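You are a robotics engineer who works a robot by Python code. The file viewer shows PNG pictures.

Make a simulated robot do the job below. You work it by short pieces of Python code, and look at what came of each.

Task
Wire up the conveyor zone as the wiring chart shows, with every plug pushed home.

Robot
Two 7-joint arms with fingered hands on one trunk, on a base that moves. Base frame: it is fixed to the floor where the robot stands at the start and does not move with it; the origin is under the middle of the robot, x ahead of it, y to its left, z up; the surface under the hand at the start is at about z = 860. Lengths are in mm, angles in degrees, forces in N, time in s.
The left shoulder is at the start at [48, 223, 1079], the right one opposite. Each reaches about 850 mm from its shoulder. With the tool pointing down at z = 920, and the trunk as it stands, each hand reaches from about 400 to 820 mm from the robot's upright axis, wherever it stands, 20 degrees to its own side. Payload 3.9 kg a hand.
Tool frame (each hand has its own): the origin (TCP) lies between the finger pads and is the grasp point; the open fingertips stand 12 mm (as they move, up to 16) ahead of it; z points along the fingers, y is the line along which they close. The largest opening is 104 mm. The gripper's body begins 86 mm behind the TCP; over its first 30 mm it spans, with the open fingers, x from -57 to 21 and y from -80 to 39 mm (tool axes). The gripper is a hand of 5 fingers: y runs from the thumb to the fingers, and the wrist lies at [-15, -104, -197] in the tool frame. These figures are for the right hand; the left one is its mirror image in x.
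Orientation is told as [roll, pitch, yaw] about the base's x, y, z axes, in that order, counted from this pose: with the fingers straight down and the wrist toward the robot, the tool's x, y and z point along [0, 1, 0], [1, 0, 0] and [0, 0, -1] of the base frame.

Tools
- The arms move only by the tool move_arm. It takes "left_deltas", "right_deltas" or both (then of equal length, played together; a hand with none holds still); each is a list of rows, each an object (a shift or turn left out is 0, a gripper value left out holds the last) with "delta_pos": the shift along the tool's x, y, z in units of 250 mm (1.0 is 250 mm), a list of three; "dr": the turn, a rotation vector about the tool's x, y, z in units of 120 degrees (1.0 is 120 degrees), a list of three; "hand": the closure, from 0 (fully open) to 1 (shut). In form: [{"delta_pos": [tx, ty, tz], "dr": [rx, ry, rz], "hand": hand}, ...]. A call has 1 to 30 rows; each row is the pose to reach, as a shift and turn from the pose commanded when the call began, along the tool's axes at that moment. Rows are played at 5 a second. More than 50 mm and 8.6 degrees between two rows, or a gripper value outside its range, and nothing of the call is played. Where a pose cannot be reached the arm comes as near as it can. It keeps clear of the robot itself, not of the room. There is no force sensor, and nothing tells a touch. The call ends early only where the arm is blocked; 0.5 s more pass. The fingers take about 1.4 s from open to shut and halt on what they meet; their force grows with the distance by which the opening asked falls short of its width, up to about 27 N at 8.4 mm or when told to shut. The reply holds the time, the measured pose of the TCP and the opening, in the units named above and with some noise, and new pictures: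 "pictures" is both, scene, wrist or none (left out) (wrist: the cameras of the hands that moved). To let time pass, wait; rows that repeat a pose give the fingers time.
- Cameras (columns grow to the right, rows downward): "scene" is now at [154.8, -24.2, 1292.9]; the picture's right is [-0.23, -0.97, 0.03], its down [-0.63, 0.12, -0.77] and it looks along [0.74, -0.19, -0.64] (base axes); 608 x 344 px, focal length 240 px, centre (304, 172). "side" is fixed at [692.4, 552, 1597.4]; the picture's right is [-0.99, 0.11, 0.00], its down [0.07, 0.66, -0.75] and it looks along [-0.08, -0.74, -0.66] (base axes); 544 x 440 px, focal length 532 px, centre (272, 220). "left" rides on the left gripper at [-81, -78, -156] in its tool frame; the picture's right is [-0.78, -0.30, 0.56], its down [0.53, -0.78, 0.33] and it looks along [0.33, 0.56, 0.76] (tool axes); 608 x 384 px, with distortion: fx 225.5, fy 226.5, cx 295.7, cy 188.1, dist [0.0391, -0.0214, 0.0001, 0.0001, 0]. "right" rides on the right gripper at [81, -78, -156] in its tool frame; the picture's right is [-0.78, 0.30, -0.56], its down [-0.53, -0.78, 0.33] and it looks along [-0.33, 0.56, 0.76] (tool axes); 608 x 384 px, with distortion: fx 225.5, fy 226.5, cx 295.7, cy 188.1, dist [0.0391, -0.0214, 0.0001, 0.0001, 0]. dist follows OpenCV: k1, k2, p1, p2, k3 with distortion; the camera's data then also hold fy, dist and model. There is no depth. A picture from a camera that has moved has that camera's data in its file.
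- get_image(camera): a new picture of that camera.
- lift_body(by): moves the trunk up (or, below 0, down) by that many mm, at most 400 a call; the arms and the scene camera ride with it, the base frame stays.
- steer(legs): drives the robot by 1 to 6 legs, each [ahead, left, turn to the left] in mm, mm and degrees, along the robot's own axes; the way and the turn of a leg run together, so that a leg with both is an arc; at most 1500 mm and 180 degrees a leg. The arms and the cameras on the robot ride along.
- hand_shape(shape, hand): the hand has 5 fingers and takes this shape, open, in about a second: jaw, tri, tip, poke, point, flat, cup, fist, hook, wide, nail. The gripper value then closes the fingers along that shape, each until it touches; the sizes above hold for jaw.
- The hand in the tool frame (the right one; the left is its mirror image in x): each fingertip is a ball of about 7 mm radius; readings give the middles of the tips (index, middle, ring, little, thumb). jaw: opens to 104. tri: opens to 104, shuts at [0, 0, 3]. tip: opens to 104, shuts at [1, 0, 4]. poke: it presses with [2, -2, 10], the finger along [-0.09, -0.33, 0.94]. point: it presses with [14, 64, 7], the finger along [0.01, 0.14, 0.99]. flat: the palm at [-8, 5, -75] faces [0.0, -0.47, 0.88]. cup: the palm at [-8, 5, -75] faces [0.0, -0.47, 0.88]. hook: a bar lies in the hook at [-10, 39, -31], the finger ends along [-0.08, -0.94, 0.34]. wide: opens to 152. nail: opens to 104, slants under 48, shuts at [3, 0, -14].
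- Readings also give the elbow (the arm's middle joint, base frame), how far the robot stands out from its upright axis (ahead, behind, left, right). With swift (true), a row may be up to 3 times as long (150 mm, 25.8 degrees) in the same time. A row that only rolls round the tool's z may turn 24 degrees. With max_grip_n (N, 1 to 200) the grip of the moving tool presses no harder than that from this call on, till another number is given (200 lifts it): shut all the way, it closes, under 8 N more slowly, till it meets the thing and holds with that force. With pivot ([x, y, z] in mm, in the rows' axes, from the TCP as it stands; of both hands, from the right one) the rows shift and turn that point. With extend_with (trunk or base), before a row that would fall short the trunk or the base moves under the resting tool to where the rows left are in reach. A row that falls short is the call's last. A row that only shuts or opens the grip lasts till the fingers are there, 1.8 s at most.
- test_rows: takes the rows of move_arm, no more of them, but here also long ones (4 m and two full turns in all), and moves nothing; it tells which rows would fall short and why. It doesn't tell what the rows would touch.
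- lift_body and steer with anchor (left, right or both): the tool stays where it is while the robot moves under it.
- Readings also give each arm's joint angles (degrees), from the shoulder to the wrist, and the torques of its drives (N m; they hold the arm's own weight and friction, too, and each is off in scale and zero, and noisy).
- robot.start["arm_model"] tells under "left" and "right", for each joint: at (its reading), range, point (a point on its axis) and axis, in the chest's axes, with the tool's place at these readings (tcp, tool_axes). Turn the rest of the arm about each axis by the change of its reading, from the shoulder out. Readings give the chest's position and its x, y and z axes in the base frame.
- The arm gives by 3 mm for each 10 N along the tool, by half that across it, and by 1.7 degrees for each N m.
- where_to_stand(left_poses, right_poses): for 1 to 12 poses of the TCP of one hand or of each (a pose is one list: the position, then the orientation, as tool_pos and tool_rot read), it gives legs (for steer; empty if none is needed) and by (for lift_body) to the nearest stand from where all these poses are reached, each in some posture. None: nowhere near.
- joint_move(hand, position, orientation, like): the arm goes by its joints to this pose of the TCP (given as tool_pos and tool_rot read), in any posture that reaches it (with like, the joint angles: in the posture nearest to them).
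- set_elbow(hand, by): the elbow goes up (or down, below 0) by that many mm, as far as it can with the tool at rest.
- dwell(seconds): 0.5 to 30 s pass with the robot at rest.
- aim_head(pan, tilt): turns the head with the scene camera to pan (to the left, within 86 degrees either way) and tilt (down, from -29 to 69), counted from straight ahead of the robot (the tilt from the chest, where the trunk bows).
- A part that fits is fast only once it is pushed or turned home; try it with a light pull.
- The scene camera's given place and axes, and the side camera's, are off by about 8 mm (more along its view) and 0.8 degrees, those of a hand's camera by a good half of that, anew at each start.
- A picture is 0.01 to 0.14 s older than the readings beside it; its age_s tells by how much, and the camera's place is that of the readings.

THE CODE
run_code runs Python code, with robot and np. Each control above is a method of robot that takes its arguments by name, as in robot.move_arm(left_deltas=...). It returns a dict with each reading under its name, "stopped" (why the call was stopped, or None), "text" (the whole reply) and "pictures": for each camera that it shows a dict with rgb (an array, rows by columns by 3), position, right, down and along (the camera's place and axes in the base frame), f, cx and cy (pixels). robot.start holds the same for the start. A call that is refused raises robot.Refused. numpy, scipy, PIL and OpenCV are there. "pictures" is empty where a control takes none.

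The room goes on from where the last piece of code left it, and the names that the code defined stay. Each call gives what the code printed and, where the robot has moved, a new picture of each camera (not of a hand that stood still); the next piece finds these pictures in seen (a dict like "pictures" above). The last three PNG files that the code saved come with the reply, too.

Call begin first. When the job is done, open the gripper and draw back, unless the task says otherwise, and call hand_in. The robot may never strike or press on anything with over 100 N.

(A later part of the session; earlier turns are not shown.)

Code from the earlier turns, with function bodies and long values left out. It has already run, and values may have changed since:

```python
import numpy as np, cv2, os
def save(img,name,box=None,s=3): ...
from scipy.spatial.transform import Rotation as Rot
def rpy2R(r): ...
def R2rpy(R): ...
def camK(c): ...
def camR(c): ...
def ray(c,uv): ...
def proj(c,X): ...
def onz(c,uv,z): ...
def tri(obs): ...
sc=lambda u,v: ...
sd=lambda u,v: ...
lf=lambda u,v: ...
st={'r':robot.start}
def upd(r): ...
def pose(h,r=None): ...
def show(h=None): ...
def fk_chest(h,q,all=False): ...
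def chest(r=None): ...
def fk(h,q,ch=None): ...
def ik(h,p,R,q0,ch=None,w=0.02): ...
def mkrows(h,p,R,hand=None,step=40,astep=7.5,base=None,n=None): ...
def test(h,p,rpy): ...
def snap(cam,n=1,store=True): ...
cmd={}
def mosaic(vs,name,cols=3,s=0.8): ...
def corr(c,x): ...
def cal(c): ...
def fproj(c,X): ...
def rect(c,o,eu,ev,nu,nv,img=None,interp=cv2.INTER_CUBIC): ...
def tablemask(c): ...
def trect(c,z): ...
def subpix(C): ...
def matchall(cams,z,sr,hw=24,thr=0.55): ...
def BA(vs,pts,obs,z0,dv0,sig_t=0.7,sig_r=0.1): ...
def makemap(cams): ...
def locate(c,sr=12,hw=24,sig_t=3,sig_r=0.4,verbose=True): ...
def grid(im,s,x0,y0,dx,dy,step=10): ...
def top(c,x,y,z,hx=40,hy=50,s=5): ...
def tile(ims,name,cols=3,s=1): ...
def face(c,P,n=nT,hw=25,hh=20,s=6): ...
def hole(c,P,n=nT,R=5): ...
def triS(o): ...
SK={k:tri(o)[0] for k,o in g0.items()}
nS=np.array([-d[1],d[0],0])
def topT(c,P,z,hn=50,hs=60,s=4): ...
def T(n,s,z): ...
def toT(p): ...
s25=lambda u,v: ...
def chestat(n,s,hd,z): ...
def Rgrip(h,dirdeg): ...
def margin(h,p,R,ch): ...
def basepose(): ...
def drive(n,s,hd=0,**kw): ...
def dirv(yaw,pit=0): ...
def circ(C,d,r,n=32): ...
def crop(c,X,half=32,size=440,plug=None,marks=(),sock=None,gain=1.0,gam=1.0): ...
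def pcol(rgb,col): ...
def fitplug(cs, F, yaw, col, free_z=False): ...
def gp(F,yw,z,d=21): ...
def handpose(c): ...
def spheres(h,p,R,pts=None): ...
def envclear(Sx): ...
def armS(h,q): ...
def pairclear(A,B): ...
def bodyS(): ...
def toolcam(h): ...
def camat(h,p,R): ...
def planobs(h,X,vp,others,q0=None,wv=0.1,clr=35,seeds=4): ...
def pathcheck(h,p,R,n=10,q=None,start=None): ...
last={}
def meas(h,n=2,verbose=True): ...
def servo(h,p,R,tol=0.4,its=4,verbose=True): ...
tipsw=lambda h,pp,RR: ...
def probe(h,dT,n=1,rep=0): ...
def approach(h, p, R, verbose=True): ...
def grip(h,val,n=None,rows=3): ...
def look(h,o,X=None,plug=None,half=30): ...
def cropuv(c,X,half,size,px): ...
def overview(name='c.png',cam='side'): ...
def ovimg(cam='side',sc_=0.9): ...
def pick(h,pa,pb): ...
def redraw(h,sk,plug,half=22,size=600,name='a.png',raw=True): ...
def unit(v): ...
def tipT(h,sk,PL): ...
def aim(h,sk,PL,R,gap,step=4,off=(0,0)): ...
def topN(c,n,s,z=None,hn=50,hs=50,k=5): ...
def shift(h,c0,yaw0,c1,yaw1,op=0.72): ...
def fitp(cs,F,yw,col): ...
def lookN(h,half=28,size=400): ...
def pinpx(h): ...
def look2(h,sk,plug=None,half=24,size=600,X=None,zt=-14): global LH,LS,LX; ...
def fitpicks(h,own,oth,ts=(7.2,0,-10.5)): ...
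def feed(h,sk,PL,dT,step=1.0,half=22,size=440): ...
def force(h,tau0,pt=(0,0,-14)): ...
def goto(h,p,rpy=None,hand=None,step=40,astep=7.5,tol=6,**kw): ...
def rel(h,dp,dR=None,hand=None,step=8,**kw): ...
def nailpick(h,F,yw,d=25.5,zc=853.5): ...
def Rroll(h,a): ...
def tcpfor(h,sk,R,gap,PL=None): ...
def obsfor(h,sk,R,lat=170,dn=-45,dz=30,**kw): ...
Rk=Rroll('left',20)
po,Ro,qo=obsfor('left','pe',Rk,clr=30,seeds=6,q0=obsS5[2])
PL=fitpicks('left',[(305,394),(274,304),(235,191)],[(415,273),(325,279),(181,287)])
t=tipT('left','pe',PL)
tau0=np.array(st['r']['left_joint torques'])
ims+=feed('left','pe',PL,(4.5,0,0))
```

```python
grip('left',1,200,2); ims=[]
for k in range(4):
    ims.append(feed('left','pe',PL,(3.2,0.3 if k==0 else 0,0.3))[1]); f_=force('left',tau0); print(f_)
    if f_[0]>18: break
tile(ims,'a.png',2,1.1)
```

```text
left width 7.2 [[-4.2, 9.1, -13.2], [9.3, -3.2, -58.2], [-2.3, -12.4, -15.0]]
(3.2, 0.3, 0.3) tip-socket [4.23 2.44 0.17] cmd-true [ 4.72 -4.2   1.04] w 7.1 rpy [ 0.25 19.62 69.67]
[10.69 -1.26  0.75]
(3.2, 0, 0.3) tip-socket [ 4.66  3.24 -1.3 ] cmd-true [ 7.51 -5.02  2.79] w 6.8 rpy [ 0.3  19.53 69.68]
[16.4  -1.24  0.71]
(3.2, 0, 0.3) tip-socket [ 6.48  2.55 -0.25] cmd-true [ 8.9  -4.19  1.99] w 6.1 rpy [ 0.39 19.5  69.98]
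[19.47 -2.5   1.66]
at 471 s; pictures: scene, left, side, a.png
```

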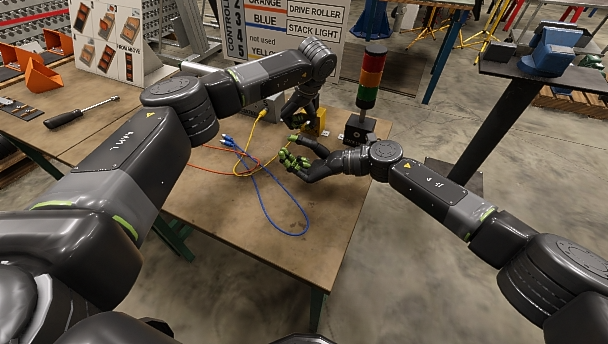

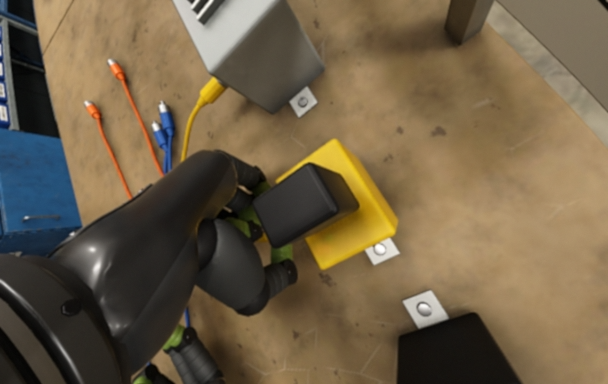

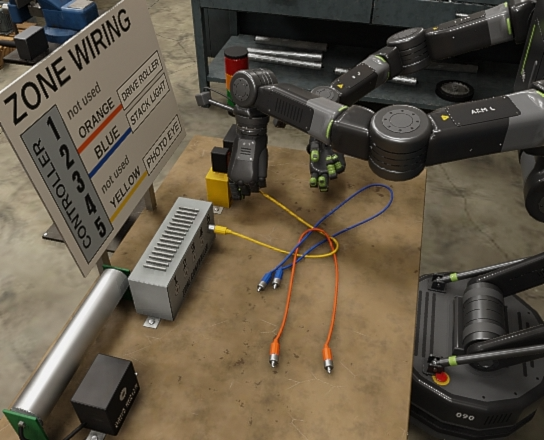

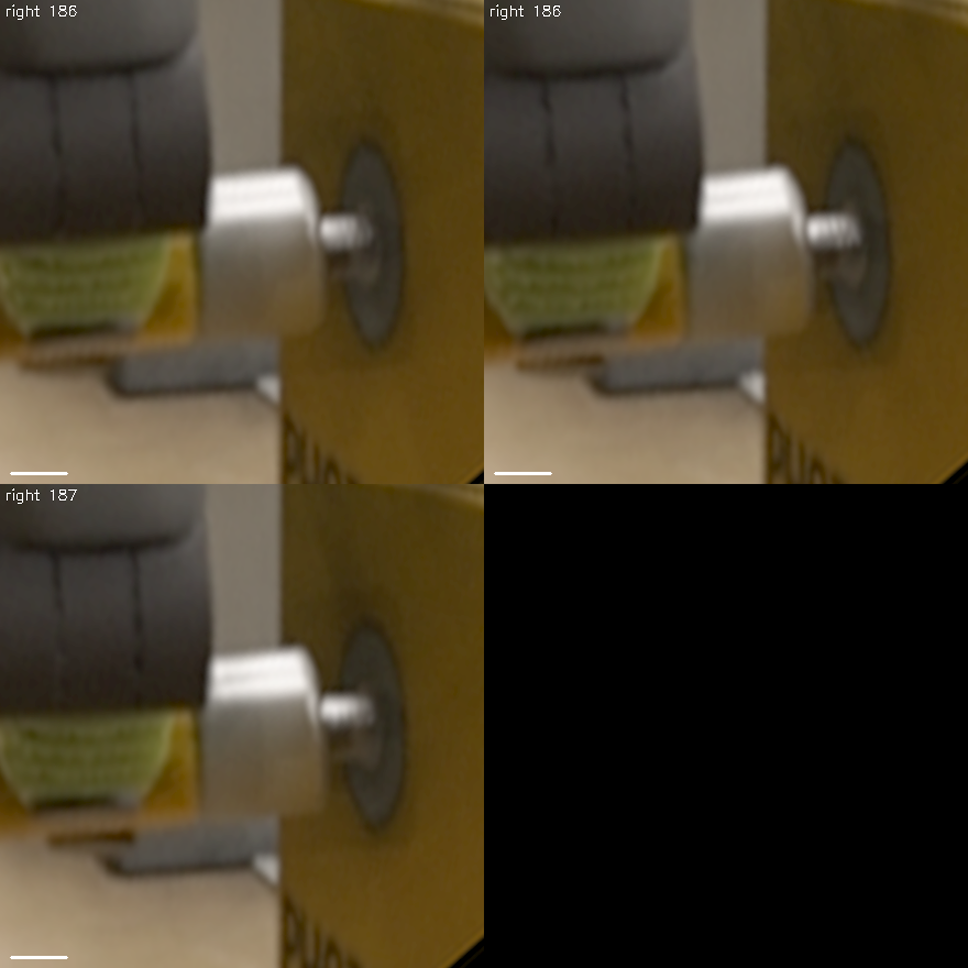

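```python
def gripT(h,sk,PL):
    pp,RR=handpose(last[h]); return toT(pp+RR@(PL[0]-23*PL[1])-SK[sk])
print('grip',gripT('left','pe',PL))
ims=[]
ims.append(feed('left','pe',PL,(-2,-3.0,0))[1]); print(force('left',tau0),'grip',gripT('left','pe',PL))
tile(ims,'a.png',1,1.3)
```

```text
grip [-25.98   4.09  -1.03]
(-2, -3.0, 0) tip-socket [ 5.95  1.93 -2.74] cmd-true [ 7.47 -6.54  4.38] w 6.1 rpy [ 0.55 19.47 70.09]
[15.71 -5.02  2.01] grip [-26.51   3.44  -3.44]
at 472 s; pictures: scene, side, a.png
```

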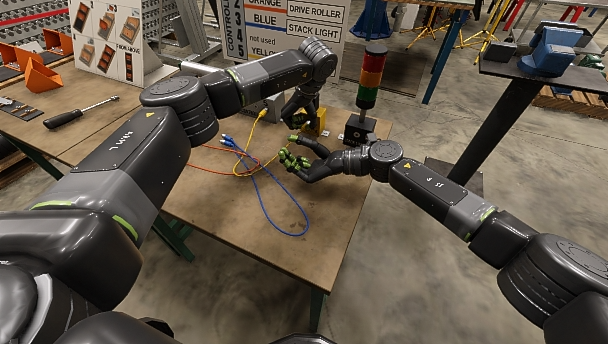

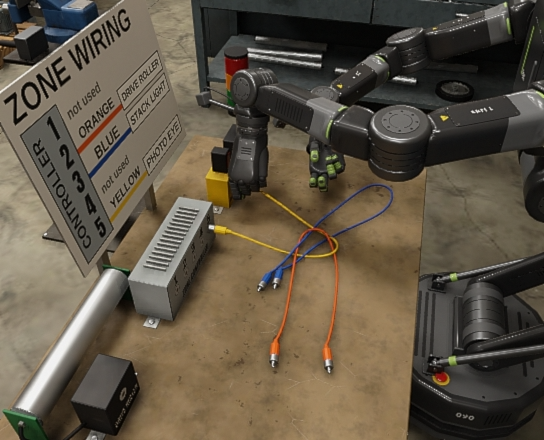

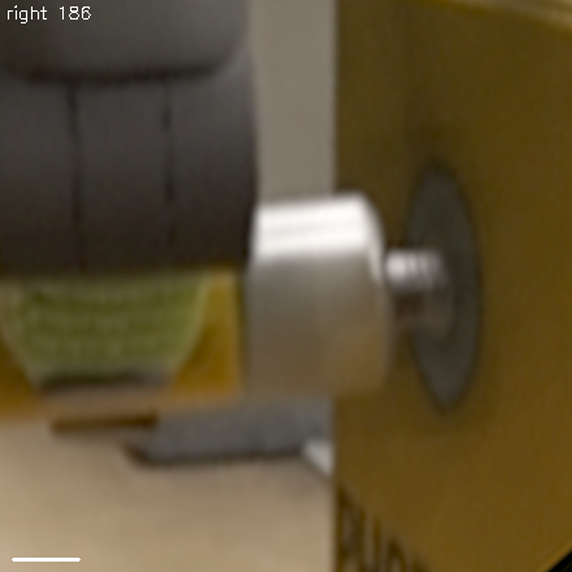

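```python
ims=feed('left','pe',PL,(-7,0.5,0.5)); print(force('left',tau0),'grip',gripT('left','pe',PL),st['r']['left_fingertips'])
cs=cal(snap('side',3)); ims.append(crop(cs,SK['pe']-nS*25,half=40,size=440,gam=0.7))
tile(ims,'a.png',3,1.2)
```

```text
(-7, 0.5, 0.5) tip-socket [ 5.59 -2.87  0.35] cmd-true [ 0.72 -1.4   2.05] w 6.2 rpy [ 0.09 19.56 69.64]
[ 0.48 -2.95  2.34] grip [-26.85  -1.19  -0.59] [[-4.0, 10.5, -12.8], [9.3, -3.2, -58.2], [24.6, -4.8, -65.2], [37.0, -6.0, -70.2], [-0.2, -12.0, -15.7]]
at 474 s; pictures: scene, side, a.png
```

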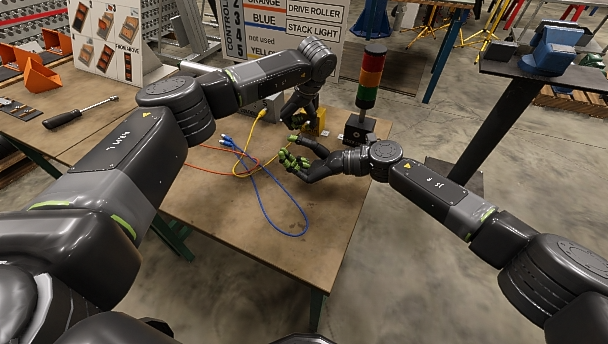

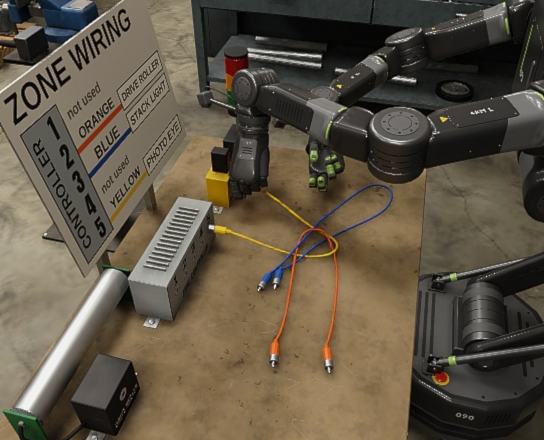

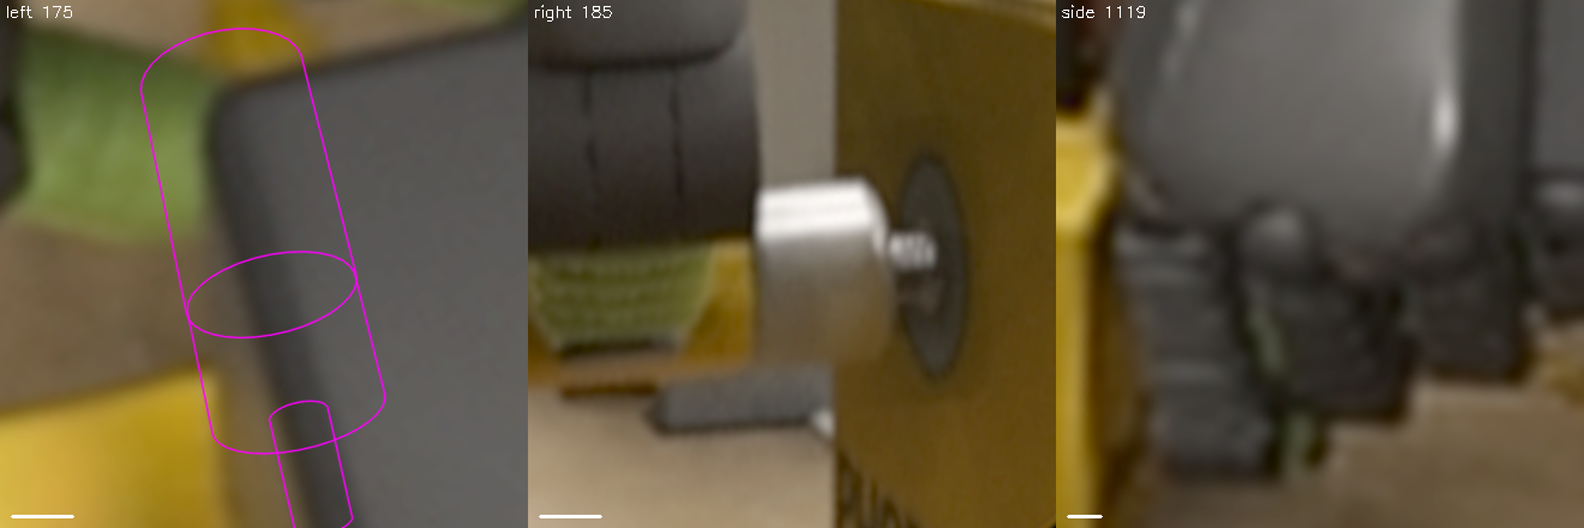

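```python
ims=[]
for k in range(4):
    ims.append(feed('left','pe',PL,(3.5,0,0))[1]); f_=force('left',tau0); print(f_,'grip',gripT('left','pe',PL))
    if f_[0]>17: break
tile(ims,'a.png',2,1.1)
```

```text
(3.5, 0, 0) tip-socket [ 5.36 -0.74  0.5 ] cmd-true [ 4.52 -3.32  1.74] w 6.1 rpy [ 0.39 19.61 70.05]
[ 7.3  -3.92  2.39] grip [-27.09   0.76  -0.29]
(3.5, 0, 0) tip-socket [ 7.41 -0.16  0.21] cmd-true [ 5.99 -3.98  1.99] w 6.0 rpy [ 0.44 19.6  69.94]
[13.18 -4.38  2.31] grip [-25.05   1.41  -0.54]
(3.5, 0, 0) tip-socket [ 8.39  1.01 -1.41] cmd-true [ 8.52 -5.12  3.57] w 6.0 rpy [ 0.51 19.54 70.04]
[17.16 -5.12  2.07] grip [-24.07   2.54  -2.13]
at 479 s; pictures: scene, left, side, a.png
```

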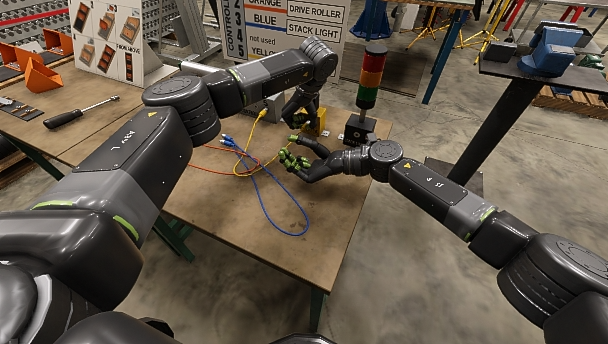

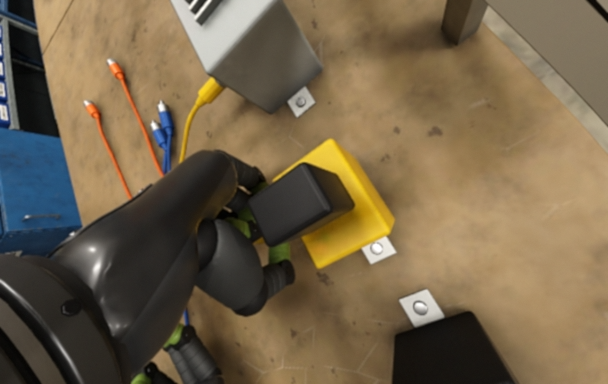

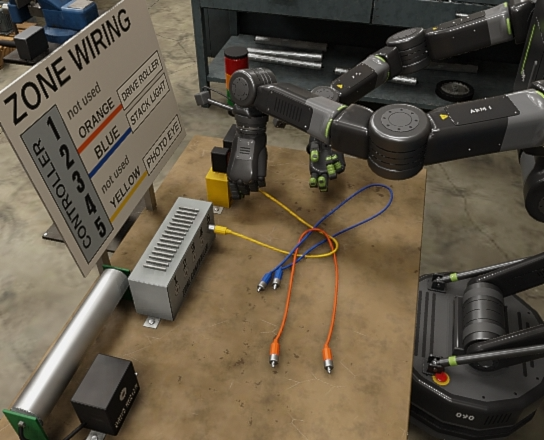

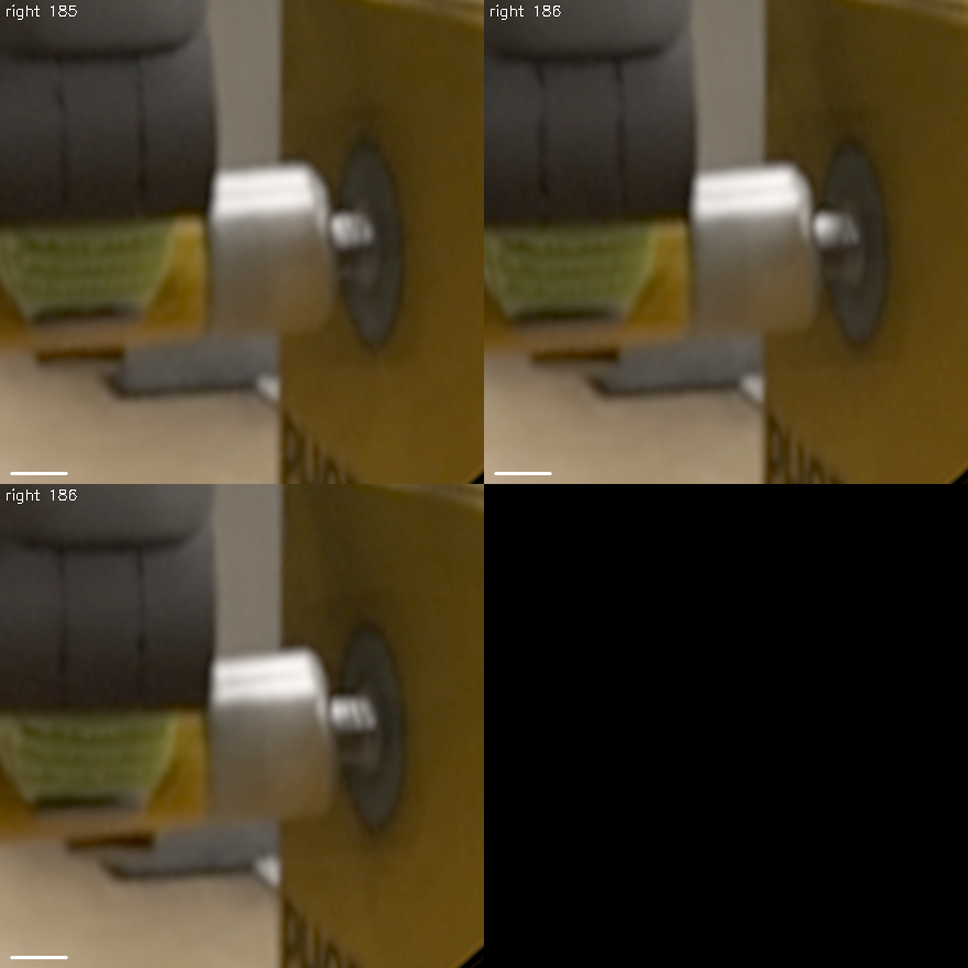

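```python
rel('left',T(-8.5,1.5,-0.8),step=2); print(force('left',tau0))
grip('left',1,5,2); ims=feed('left','pe',PL,(0,0,0)); print(force('left',tau0),'grip',gripT('left','pe',PL))
grip('left',0.82,rows=3); ims+=feed('left','pe',PL,(0,0,0)); print(force('left',tau0),'grip',gripT('left','pe',PL),st['r']['left_joint torques'],tau0)
tile(ims,'a.png',2,1.1)
```

```text
[ 0.8  -3.14  1.39]
left width 6.6 [[-3.9, 10.3, -13.6], [9.3, -1.6, -59.3], [0.1, -12.2, -14.8]]
(0, 0, 0) tip-socket [ 5.11 -0.75 -0.41] cmd-true [ 3.24 -2.07  1.93] w 7.0 rpy [ 0.22 19.66 69.54]
[1.17 0.01 0.74] grip [-27.33   1.    -1.29]
left width 19.7 [[-2.6, 16.5, -14.4], [8.0, -3.6, -46.9], [-2.3, -17.5, -15.4]]
(0, 0, 0) tip-socket [ 5.26 -0.55 -0.32] cmd-true [ 3.1  -2.28  1.84] w 19.7 rpy [ 0.22 19.65 69.54]
[ 0.24 -0.2   0.55] grip [-27.19   1.21  -1.19] [16.64, -0.64, 5.02, 1.66, -0.28, 0.38, -0.03] [15.6  -0.12  5.75  1.55 -0.25  0.44 -0.02]
at 485 s; pictures: scene, left, side, a.png
```

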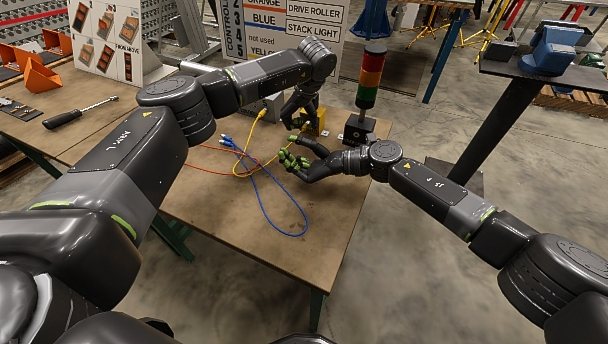

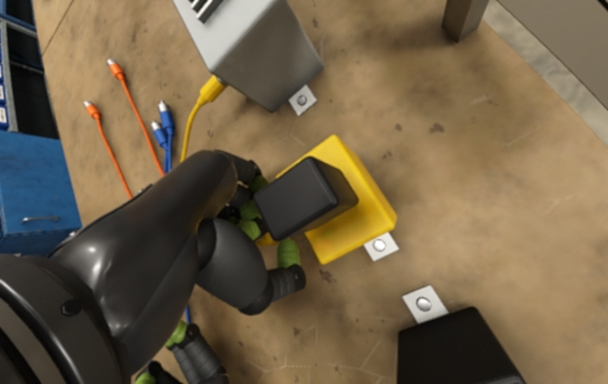

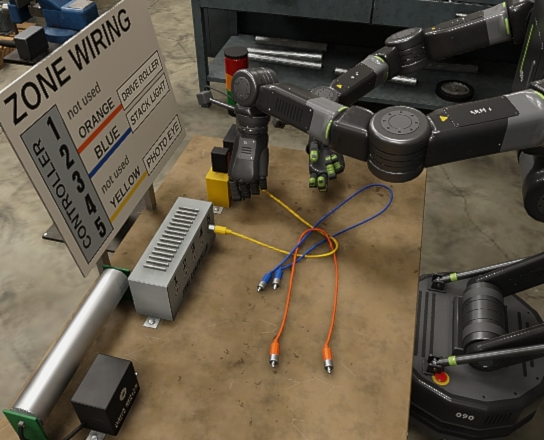

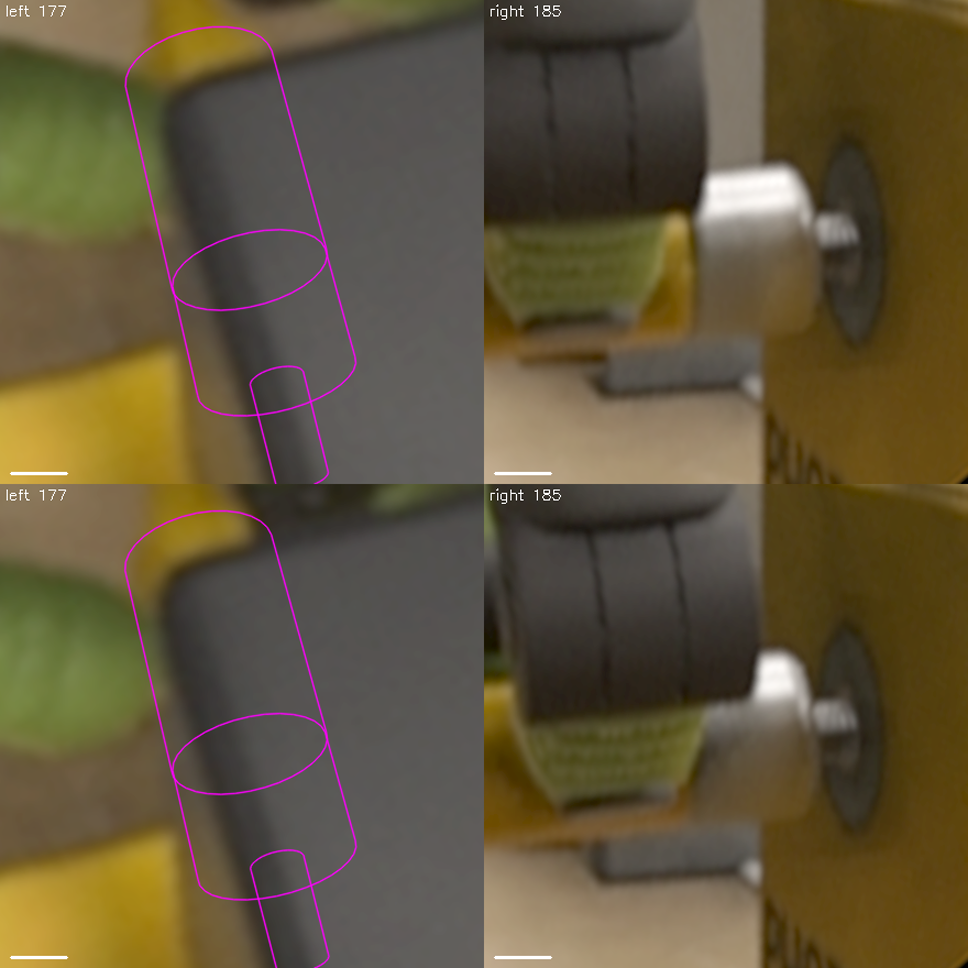

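```python
tau0=np.array(st['r']['left_joint torques'])*.5+tau0*.5
rel('left',T(-3,-0.5,0.5),step=1); grip('left',1,5,3); print(force('left',tau0)); grip('left',1,200,2); print(force('left',tau0))
def push(h,sk,PL,tau0,dn=2.5,fmax=17,nmax=8,gain=0.35,bias=(0,0)):
    ims=[]
    for k in range(nmax):
        f_=force(h,tau0); lat=np.clip(-gain*(f_[1:]-bias),-1.5,1.5)
        ims.append(feed(h,sk,PL,tuple(np.round([dn,*lat],2).tolist()),size=400)[1]); f_=force(h,tau0); print('    F',f_,'grip',gripT(h,sk,PL),np.array(st['r'][h+'_fingertips'])[[0,4]].tolist())
        if f_[0]>fmax: break
    return ims
ims=push('left','pe',PL,tau0,nmax=5)
tile(ims,'a.png',3,1.1)
```

```text
left width 9.0 [[-2.5, 11.1, -12.7], [8.2, -4.2, -55.5], [-2.0, -14.3, -15.1]]
[ 0.47 -0.53  0.35]
left width 7.8 [[-4.0, 11.2, -13.6], [8.0, -2.9, -58.2], [-2.0, -11.6, -16.2]]
[1.25 0.07 0.07]
(2.5, -0.03, -0.02) tip-socket [ 4.1  -1.13  1.48] cmd-true [ 3.78 -2.26  0.45] w 7.9 rpy [ 0.36 19.58 69.56]
    F [ 6.51 -0.34  0.31] grip [-28.34   0.65   0.68] [[-4.0, 10.9, -14.2], [-1.5, -10.9, -16.1]]
(2.5, 0.12, -0.11) tip-socket [ 4.53 -0.83  0.48] cmd-true [ 5.86 -2.42  1.31] w 6.9 rpy [ 0.41 19.57 69.62]
    F [10.48 -0.52 -1.07] grip [-27.91   0.92  -0.29] [[-2.7, 9.3, -13.4], [-0.9, -11.7, -15.5]]
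(2.5, 0.18, 0.37) tip-socket [ 7.71 -0.33  0.07] cmd-true [ 5.17 -2.75  2.12] w 7.3 rpy [ 0.36 19.32 69.69]
    F [14.19 -0.52 -0.27] grip [-24.73   1.37  -0.72] [[-2.7, 9.3, -13.4], [-1.1, -11.9, -16.2]]
(2.5, 0.18, 0.09) tip-socket [10.24  0.73  0.37] cmd-true [ 5.12 -3.61  1.96] w 6.8 rpy [ 0.27 19.5  69.62]
    F [16.85 -0.19 -0.23] grip [-22.21   2.45  -0.47] [[-4.3, 10.1, -12.6], [0.6, -10.3, -16.4]]
(2.5, 0.07, 0.08) tip-socket [9.75 0.5  1.74] cmd-true [ 8.15 -3.22  0.58] w 6.8 rpy [ 0.43 19.44 69.85]
    F [19.04 -1.51 -0.63] grip [-22.7    2.13   0.98] [[-4.3, 10.1, -12.6], [1.8, -10.9, -16.5]]
at 497 s; pictures: scene, left, side, a.png
```

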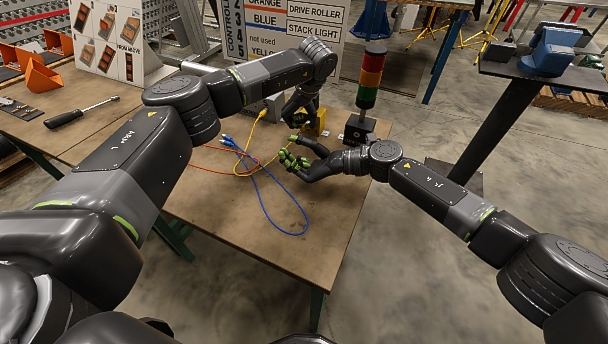

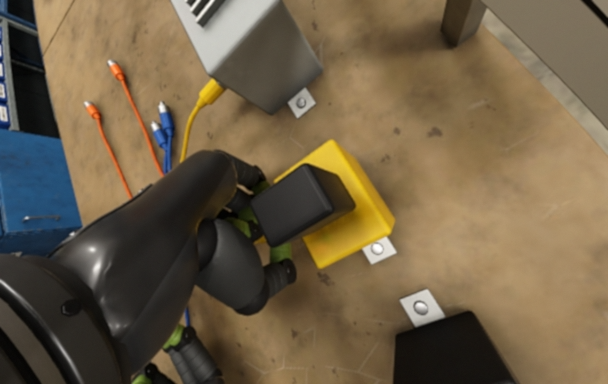

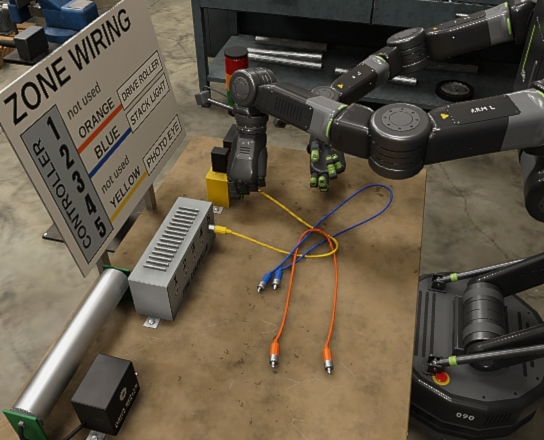

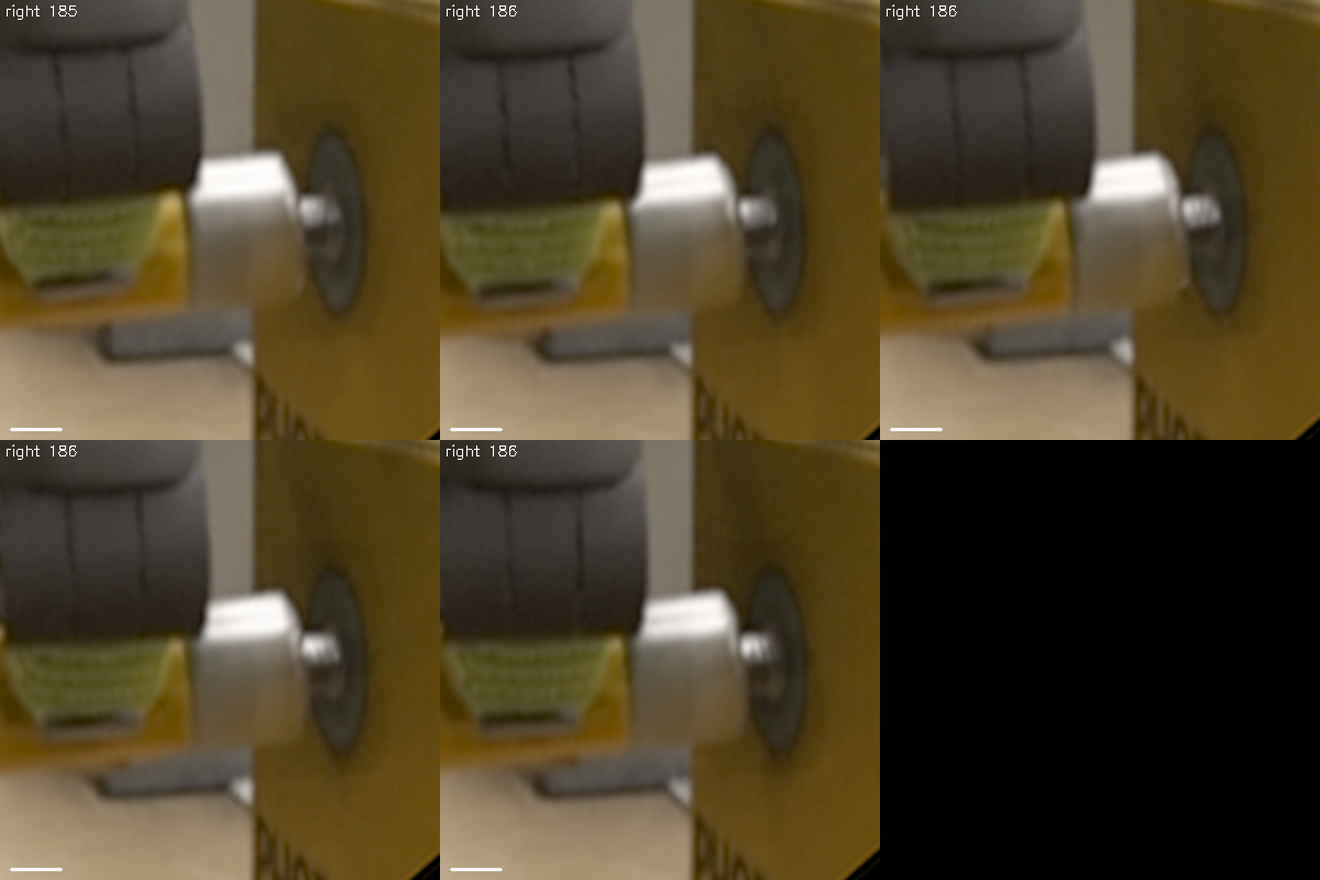

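```python
ims=[]
for d_ in [(0,-0.5,2.0),(1.5,-0.5,0.7)]:
    ims.append(feed('left','pe',PL,d_,step=0.5)[1]); print('    F',force('left',tau0),'grip',gripT('left','pe',PL),np.array(st['r']['left_fingertips'])[[0,4]].tolist())
tile(ims,'a.png',2,1.3)
```

```text
(0, -0.5, 2.0) tip-socket [8.34 1.71 2.01] cmd-true [ 9.62 -4.8   2.15] w 6.7 rpy [ 0.71 19.47 70.15]
    F [19.93 -3.33  1.7 ] grip [-24.12   3.22   1.4 ] [[-4.1, 11.1, -12.2], [1.8, -10.9, -16.5]]
(1.5, -0.5, 0.7) tip-socket [8.45 0.92 2.97] cmd-true [11.   -4.58  1.93] w 6.6 rpy [ 0.65 19.38 70.04]
    F [21.25 -3.79  2.12] grip [-24.     2.48   2.33] [[-4.1, 11.1, -12.2], [3.5, -10.9, -16.1]]
at 501 s; pictures: scene, side, a.png
```

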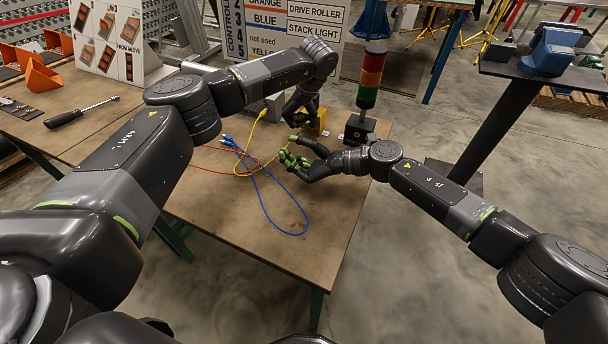

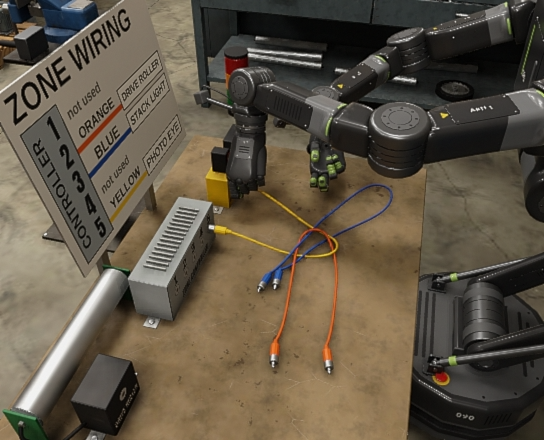

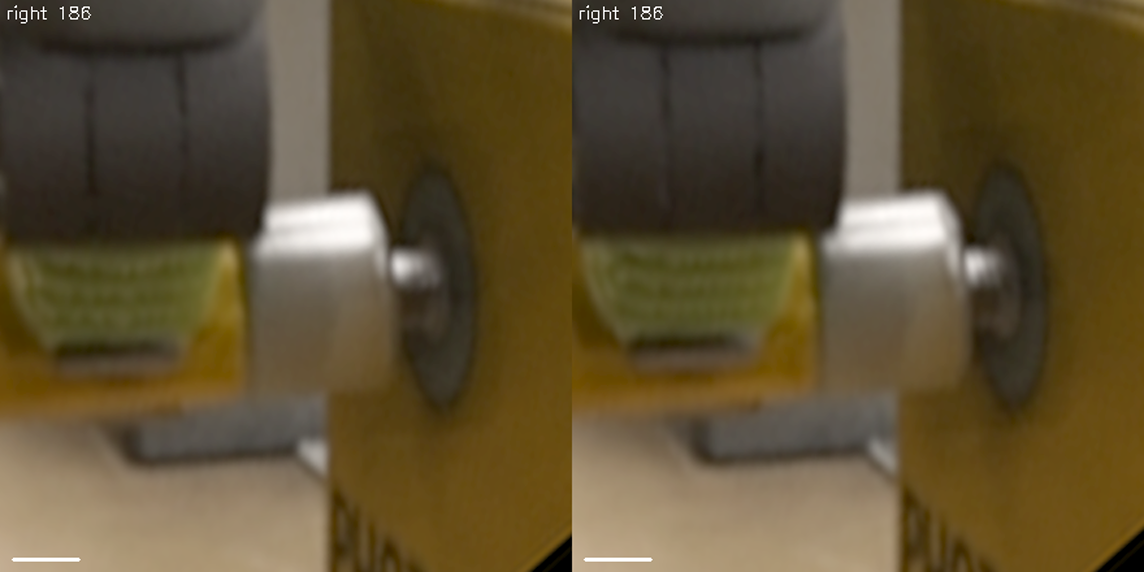

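```python
rel('left',T(-9.5,2.0,-1.5),step=2); print(force('left',tau0))
grip('left',1,5,2); grip('left',0.82,rows=3)
pp,RR=meas('left',2,False); print('grip',gripT('left','pe',PL))
def pinchpt(h): return np.array([2.5*(1 if h=='right' else -1),0,-14.7])
def placepinch(h,sk,R,back,its=2):
    for i in range(its):
        pp,RR=handpose(last[h]); e=SK[sk]-nS*back-(pp+RR@pinchpt(h)); dR=R@cmd[h][1].T
        e=e+RR@pinchpt(h)-dR@RR@pinchpt(h)
        if i>0 and np.abs(e).max()<0.8: break
        rel(h,e*(1 if i==0 else 0.6),dR,step=2,astep=2); pp,RR=meas(h,2,False); print('  pinch-socket',toT(pp+RR@pinchpt(h)-SK[sk]))
Ry=Rot.from_rotvec(Rk[:,2]*np.radians(-9)).as_matrix()@Rk; print(toT(Ry@np.array([0,-1,0])))
placepinch('left','pe',Ry,29,3)
tau0=np.array(st['r']['left_joint torques'])
grip('left',1,5,3); print(force('left',tau0)); grip('left',1,18,2); print(force('left',tau0))
ims=feed('left','pe',PL,(0,0,0)); tile(ims,'a.png',2,1.2)
```

```text
[ 3.02 -1.45 -0.01]
left width 7.3 [[-2.8, 10.9, -13.0], [8.2, -1.8, -59.4], [-0.5, -11.9, -15.2]]
left width 19.4 [[-3.2, 17.2, -14.1], [8.4, -4.4, -47.8], [-2.0, -16.9, -15.3]]
grip [-25.33   1.14   1.37]
[ 0.16 -0.93  0.34]
  pinch-socket [-27.97   1.04   0.53]
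  pinch-socket [-30.13  -0.7   -0.15]
  pinch-socket [-28.75   1.78   1.15]
left width 9.7 [[-4.2, 11.4, -13.2], [8.5, -4.1, -54.3], [-3.0, -12.8, -15.7]]
[ 1.35 -0.81 -0.11]
left width 8.0 [[-2.5, 10.3, -12.8], [8.3, -1.9, -57.6], [-3.3, -11.5, -15.6]]
[ 0.91  0.35 -0.67]
(0, 0, 0) tip-socket [3.5  0.28 1.03] cmd-true [ 2.67 -0.35  0.38] w 7.9 rpy [ 3.24 19.71 78.75]
at 512 s; pictures: scene, left, side, a.png
```

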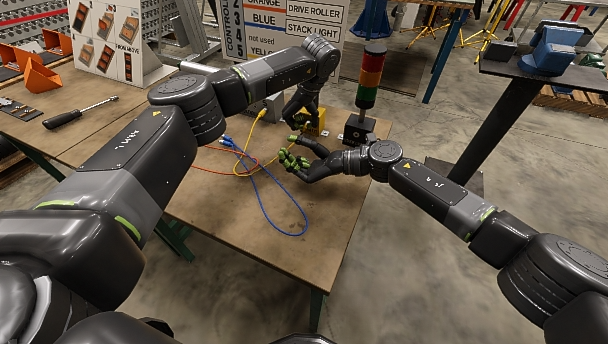

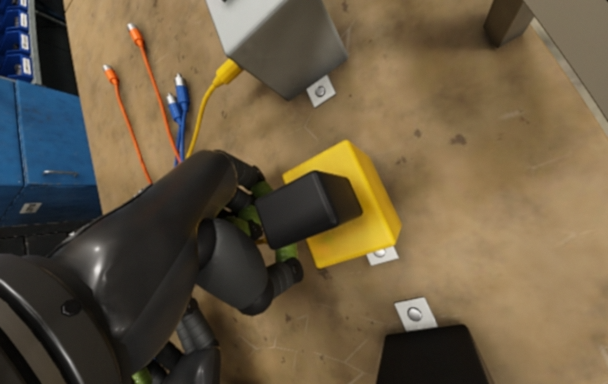

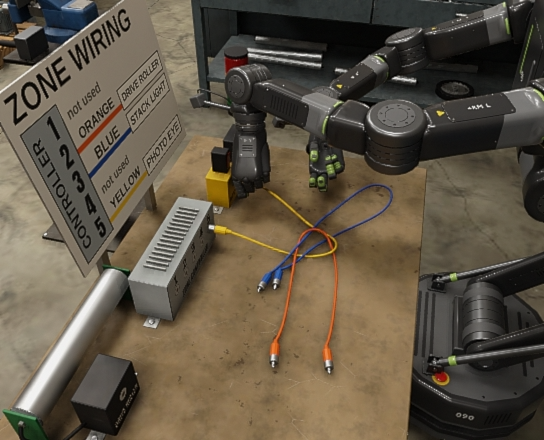

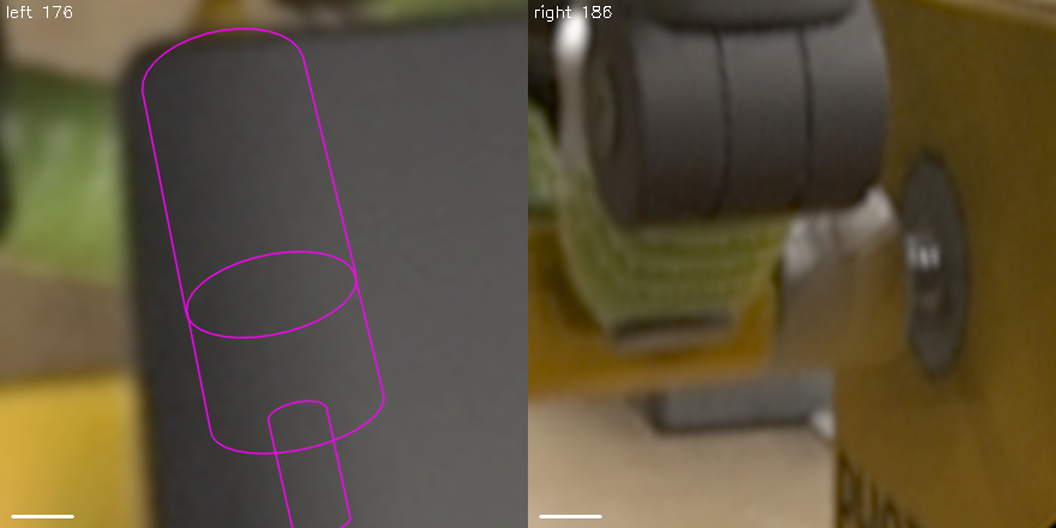

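```python
ims=push('left','pe',PL,tau0,nmax=5,fmax=16)
tile(ims,'a.png',3,1.1)
```

```text
(2.5, -0.27, 0.46) tip-socket [5.85 0.43 1.08] cmd-true [ 2.87 -0.83  0.68] w 7.3 rpy [ 3.43 19.62 78.76]
    F [ 6.49  0.87 -0.55] grip [-26.51  -2.42   1.92] [[-2.5, 10.3, -12.8], [-1.6, -11.9, -15.7]]
(2.5, -0.3, 0.19) tip-socket [6.18 1.57 0.62] cmd-true [ 4.99 -2.21  1.42] w 7.4 rpy [ 3.28 19.73 78.76]
    F [10.41  0.31 -0.51] grip [-26.18  -1.31   1.37] [[-2.5, 10.3, -12.8], [-1.0, -12.1, -16.3]]
(2.5, -0.11, 0.18) tip-socket [ 8.9  -0.26  0.79] cmd-true [ 4.78 -0.33  1.33] w 7.0 rpy [ 3.44 19.59 79.14]
    F [13.48 -0.71  0.23] grip [-23.44  -3.32   1.63] [[-3.5, 11.2, -12.6], [0.3, -11.1, -16.1]]
(2.5, 0.25, -0.08) tip-socket [11.52  1.07  1.49] cmd-true [ 4.66 -1.54  0.61] w 7.2 rpy [ 3.33 19.51 78.92]
    F [11.38 -0.64 -0.95] grip [-20.83  -1.89   2.28] [[-3.5, 11.2, -12.6], [-0.7, -11.4, -16.0]]
(2.5, 0.22, 0.33) tip-socket [10.68  1.62  2.78] cmd-true [ 8.02 -1.83 -0.39] w 7.3 rpy [ 3.41 19.48 79.01]
    F [16.09 -0.35 -1.91] grip [-21.67  -1.39   3.62] [[-3.5, 11.2, -12.6], [-1.6, -11.9, -15.7]]
at 519 s; pictures: scene, left, side, a.png
```

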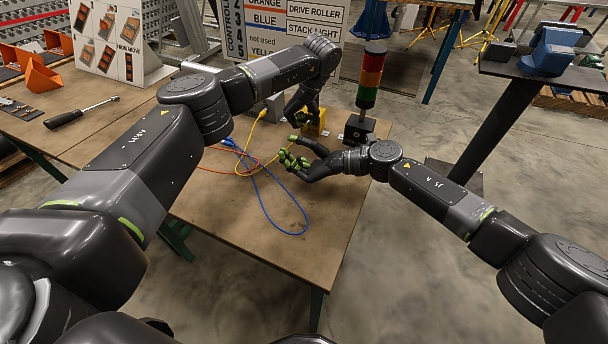

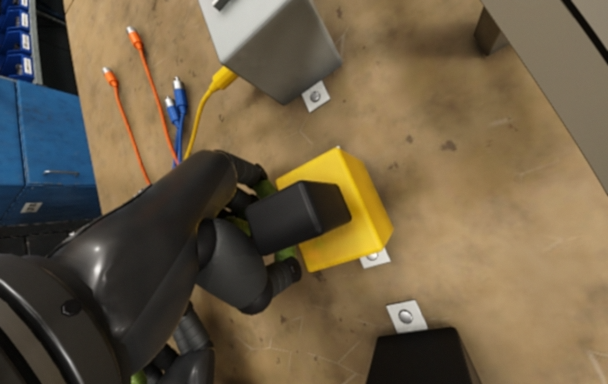

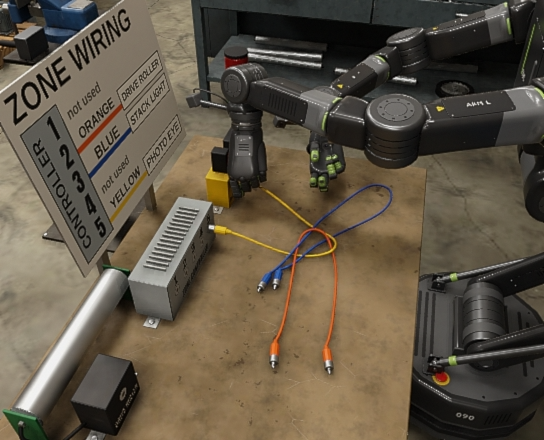

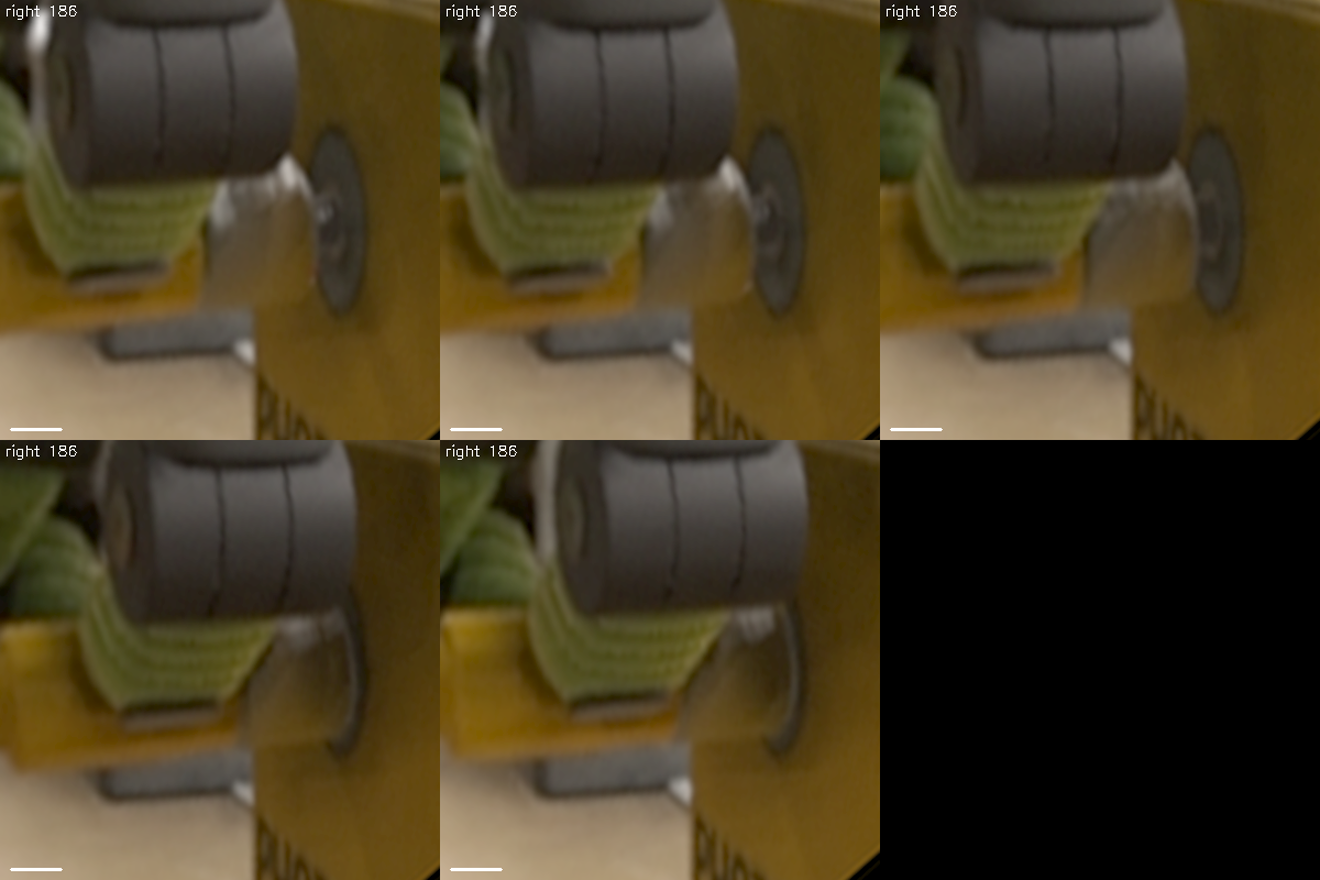

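```python
def finish(h,sk,tau0,op=0.75,up=None):
    o='left' if h=='right' else 'right'
    for k in range(5):
        f_=force(h,tau0); d=-(f_[0]+3.5)/2.0
        if f_[0]<-2.5: break
        rel(h,T(max(d,-6),0,0),step=1.5); upd(robot.dwell(seconds=0.5))
    print('pull',force(h,tau0)); co=locate(snap(o,3),sr=6,sig_t=1.5,sig_r=0.2,verbose=False); ims=[crop(co,SK[sk]-nS*12+[0,0,1],half=22,size=440,gam=0.6)]
    rel(h,T(1.5,0,0)); grip(h,op,rows=3)
    rel(h,T(-10,0,0),step=4); rel(h,T(-15,0,0)-cmd[h][1][:,2]*50,step=12)
    upd(robot.dwell(seconds=1)); a_=locate(snap(h,3),sr=8); co=locate(snap(o,4),sr=8); cs=cal(snap('side',4)); last[h]=a_; last[o]=co
    ims.append(crop(co,SK[sk]-nS*12+[0,0,1],half=22,size=440,gam=0.6))
    ims+=[crop(c,SK[sk]-nS*15,half=26,size=440,gam=0.6,plug=(SK[sk],nS)) for c in (co,a_)]
    tile(ims,'a.png',2,1.2)
finish('left','pe',tau0)
```

```text
pull [-3.93  1.07 -1.43]
left width 25.4 [[-1.4, 19.5, -12.6], [7.7, -3.5, -47.7], [-3.1, -20.6, -15.1]]
locate left 135 med 0.13 rot [ 0.17 -0.08 -0.06] t [ 0.06  0.03 -0.83]
locate right 46 med 0.26 rot [-0.1   0.13  0.3 ] t [ 2.08  0.87 -0.65]
at 528 s; pictures: scene, left, side, a.png
```

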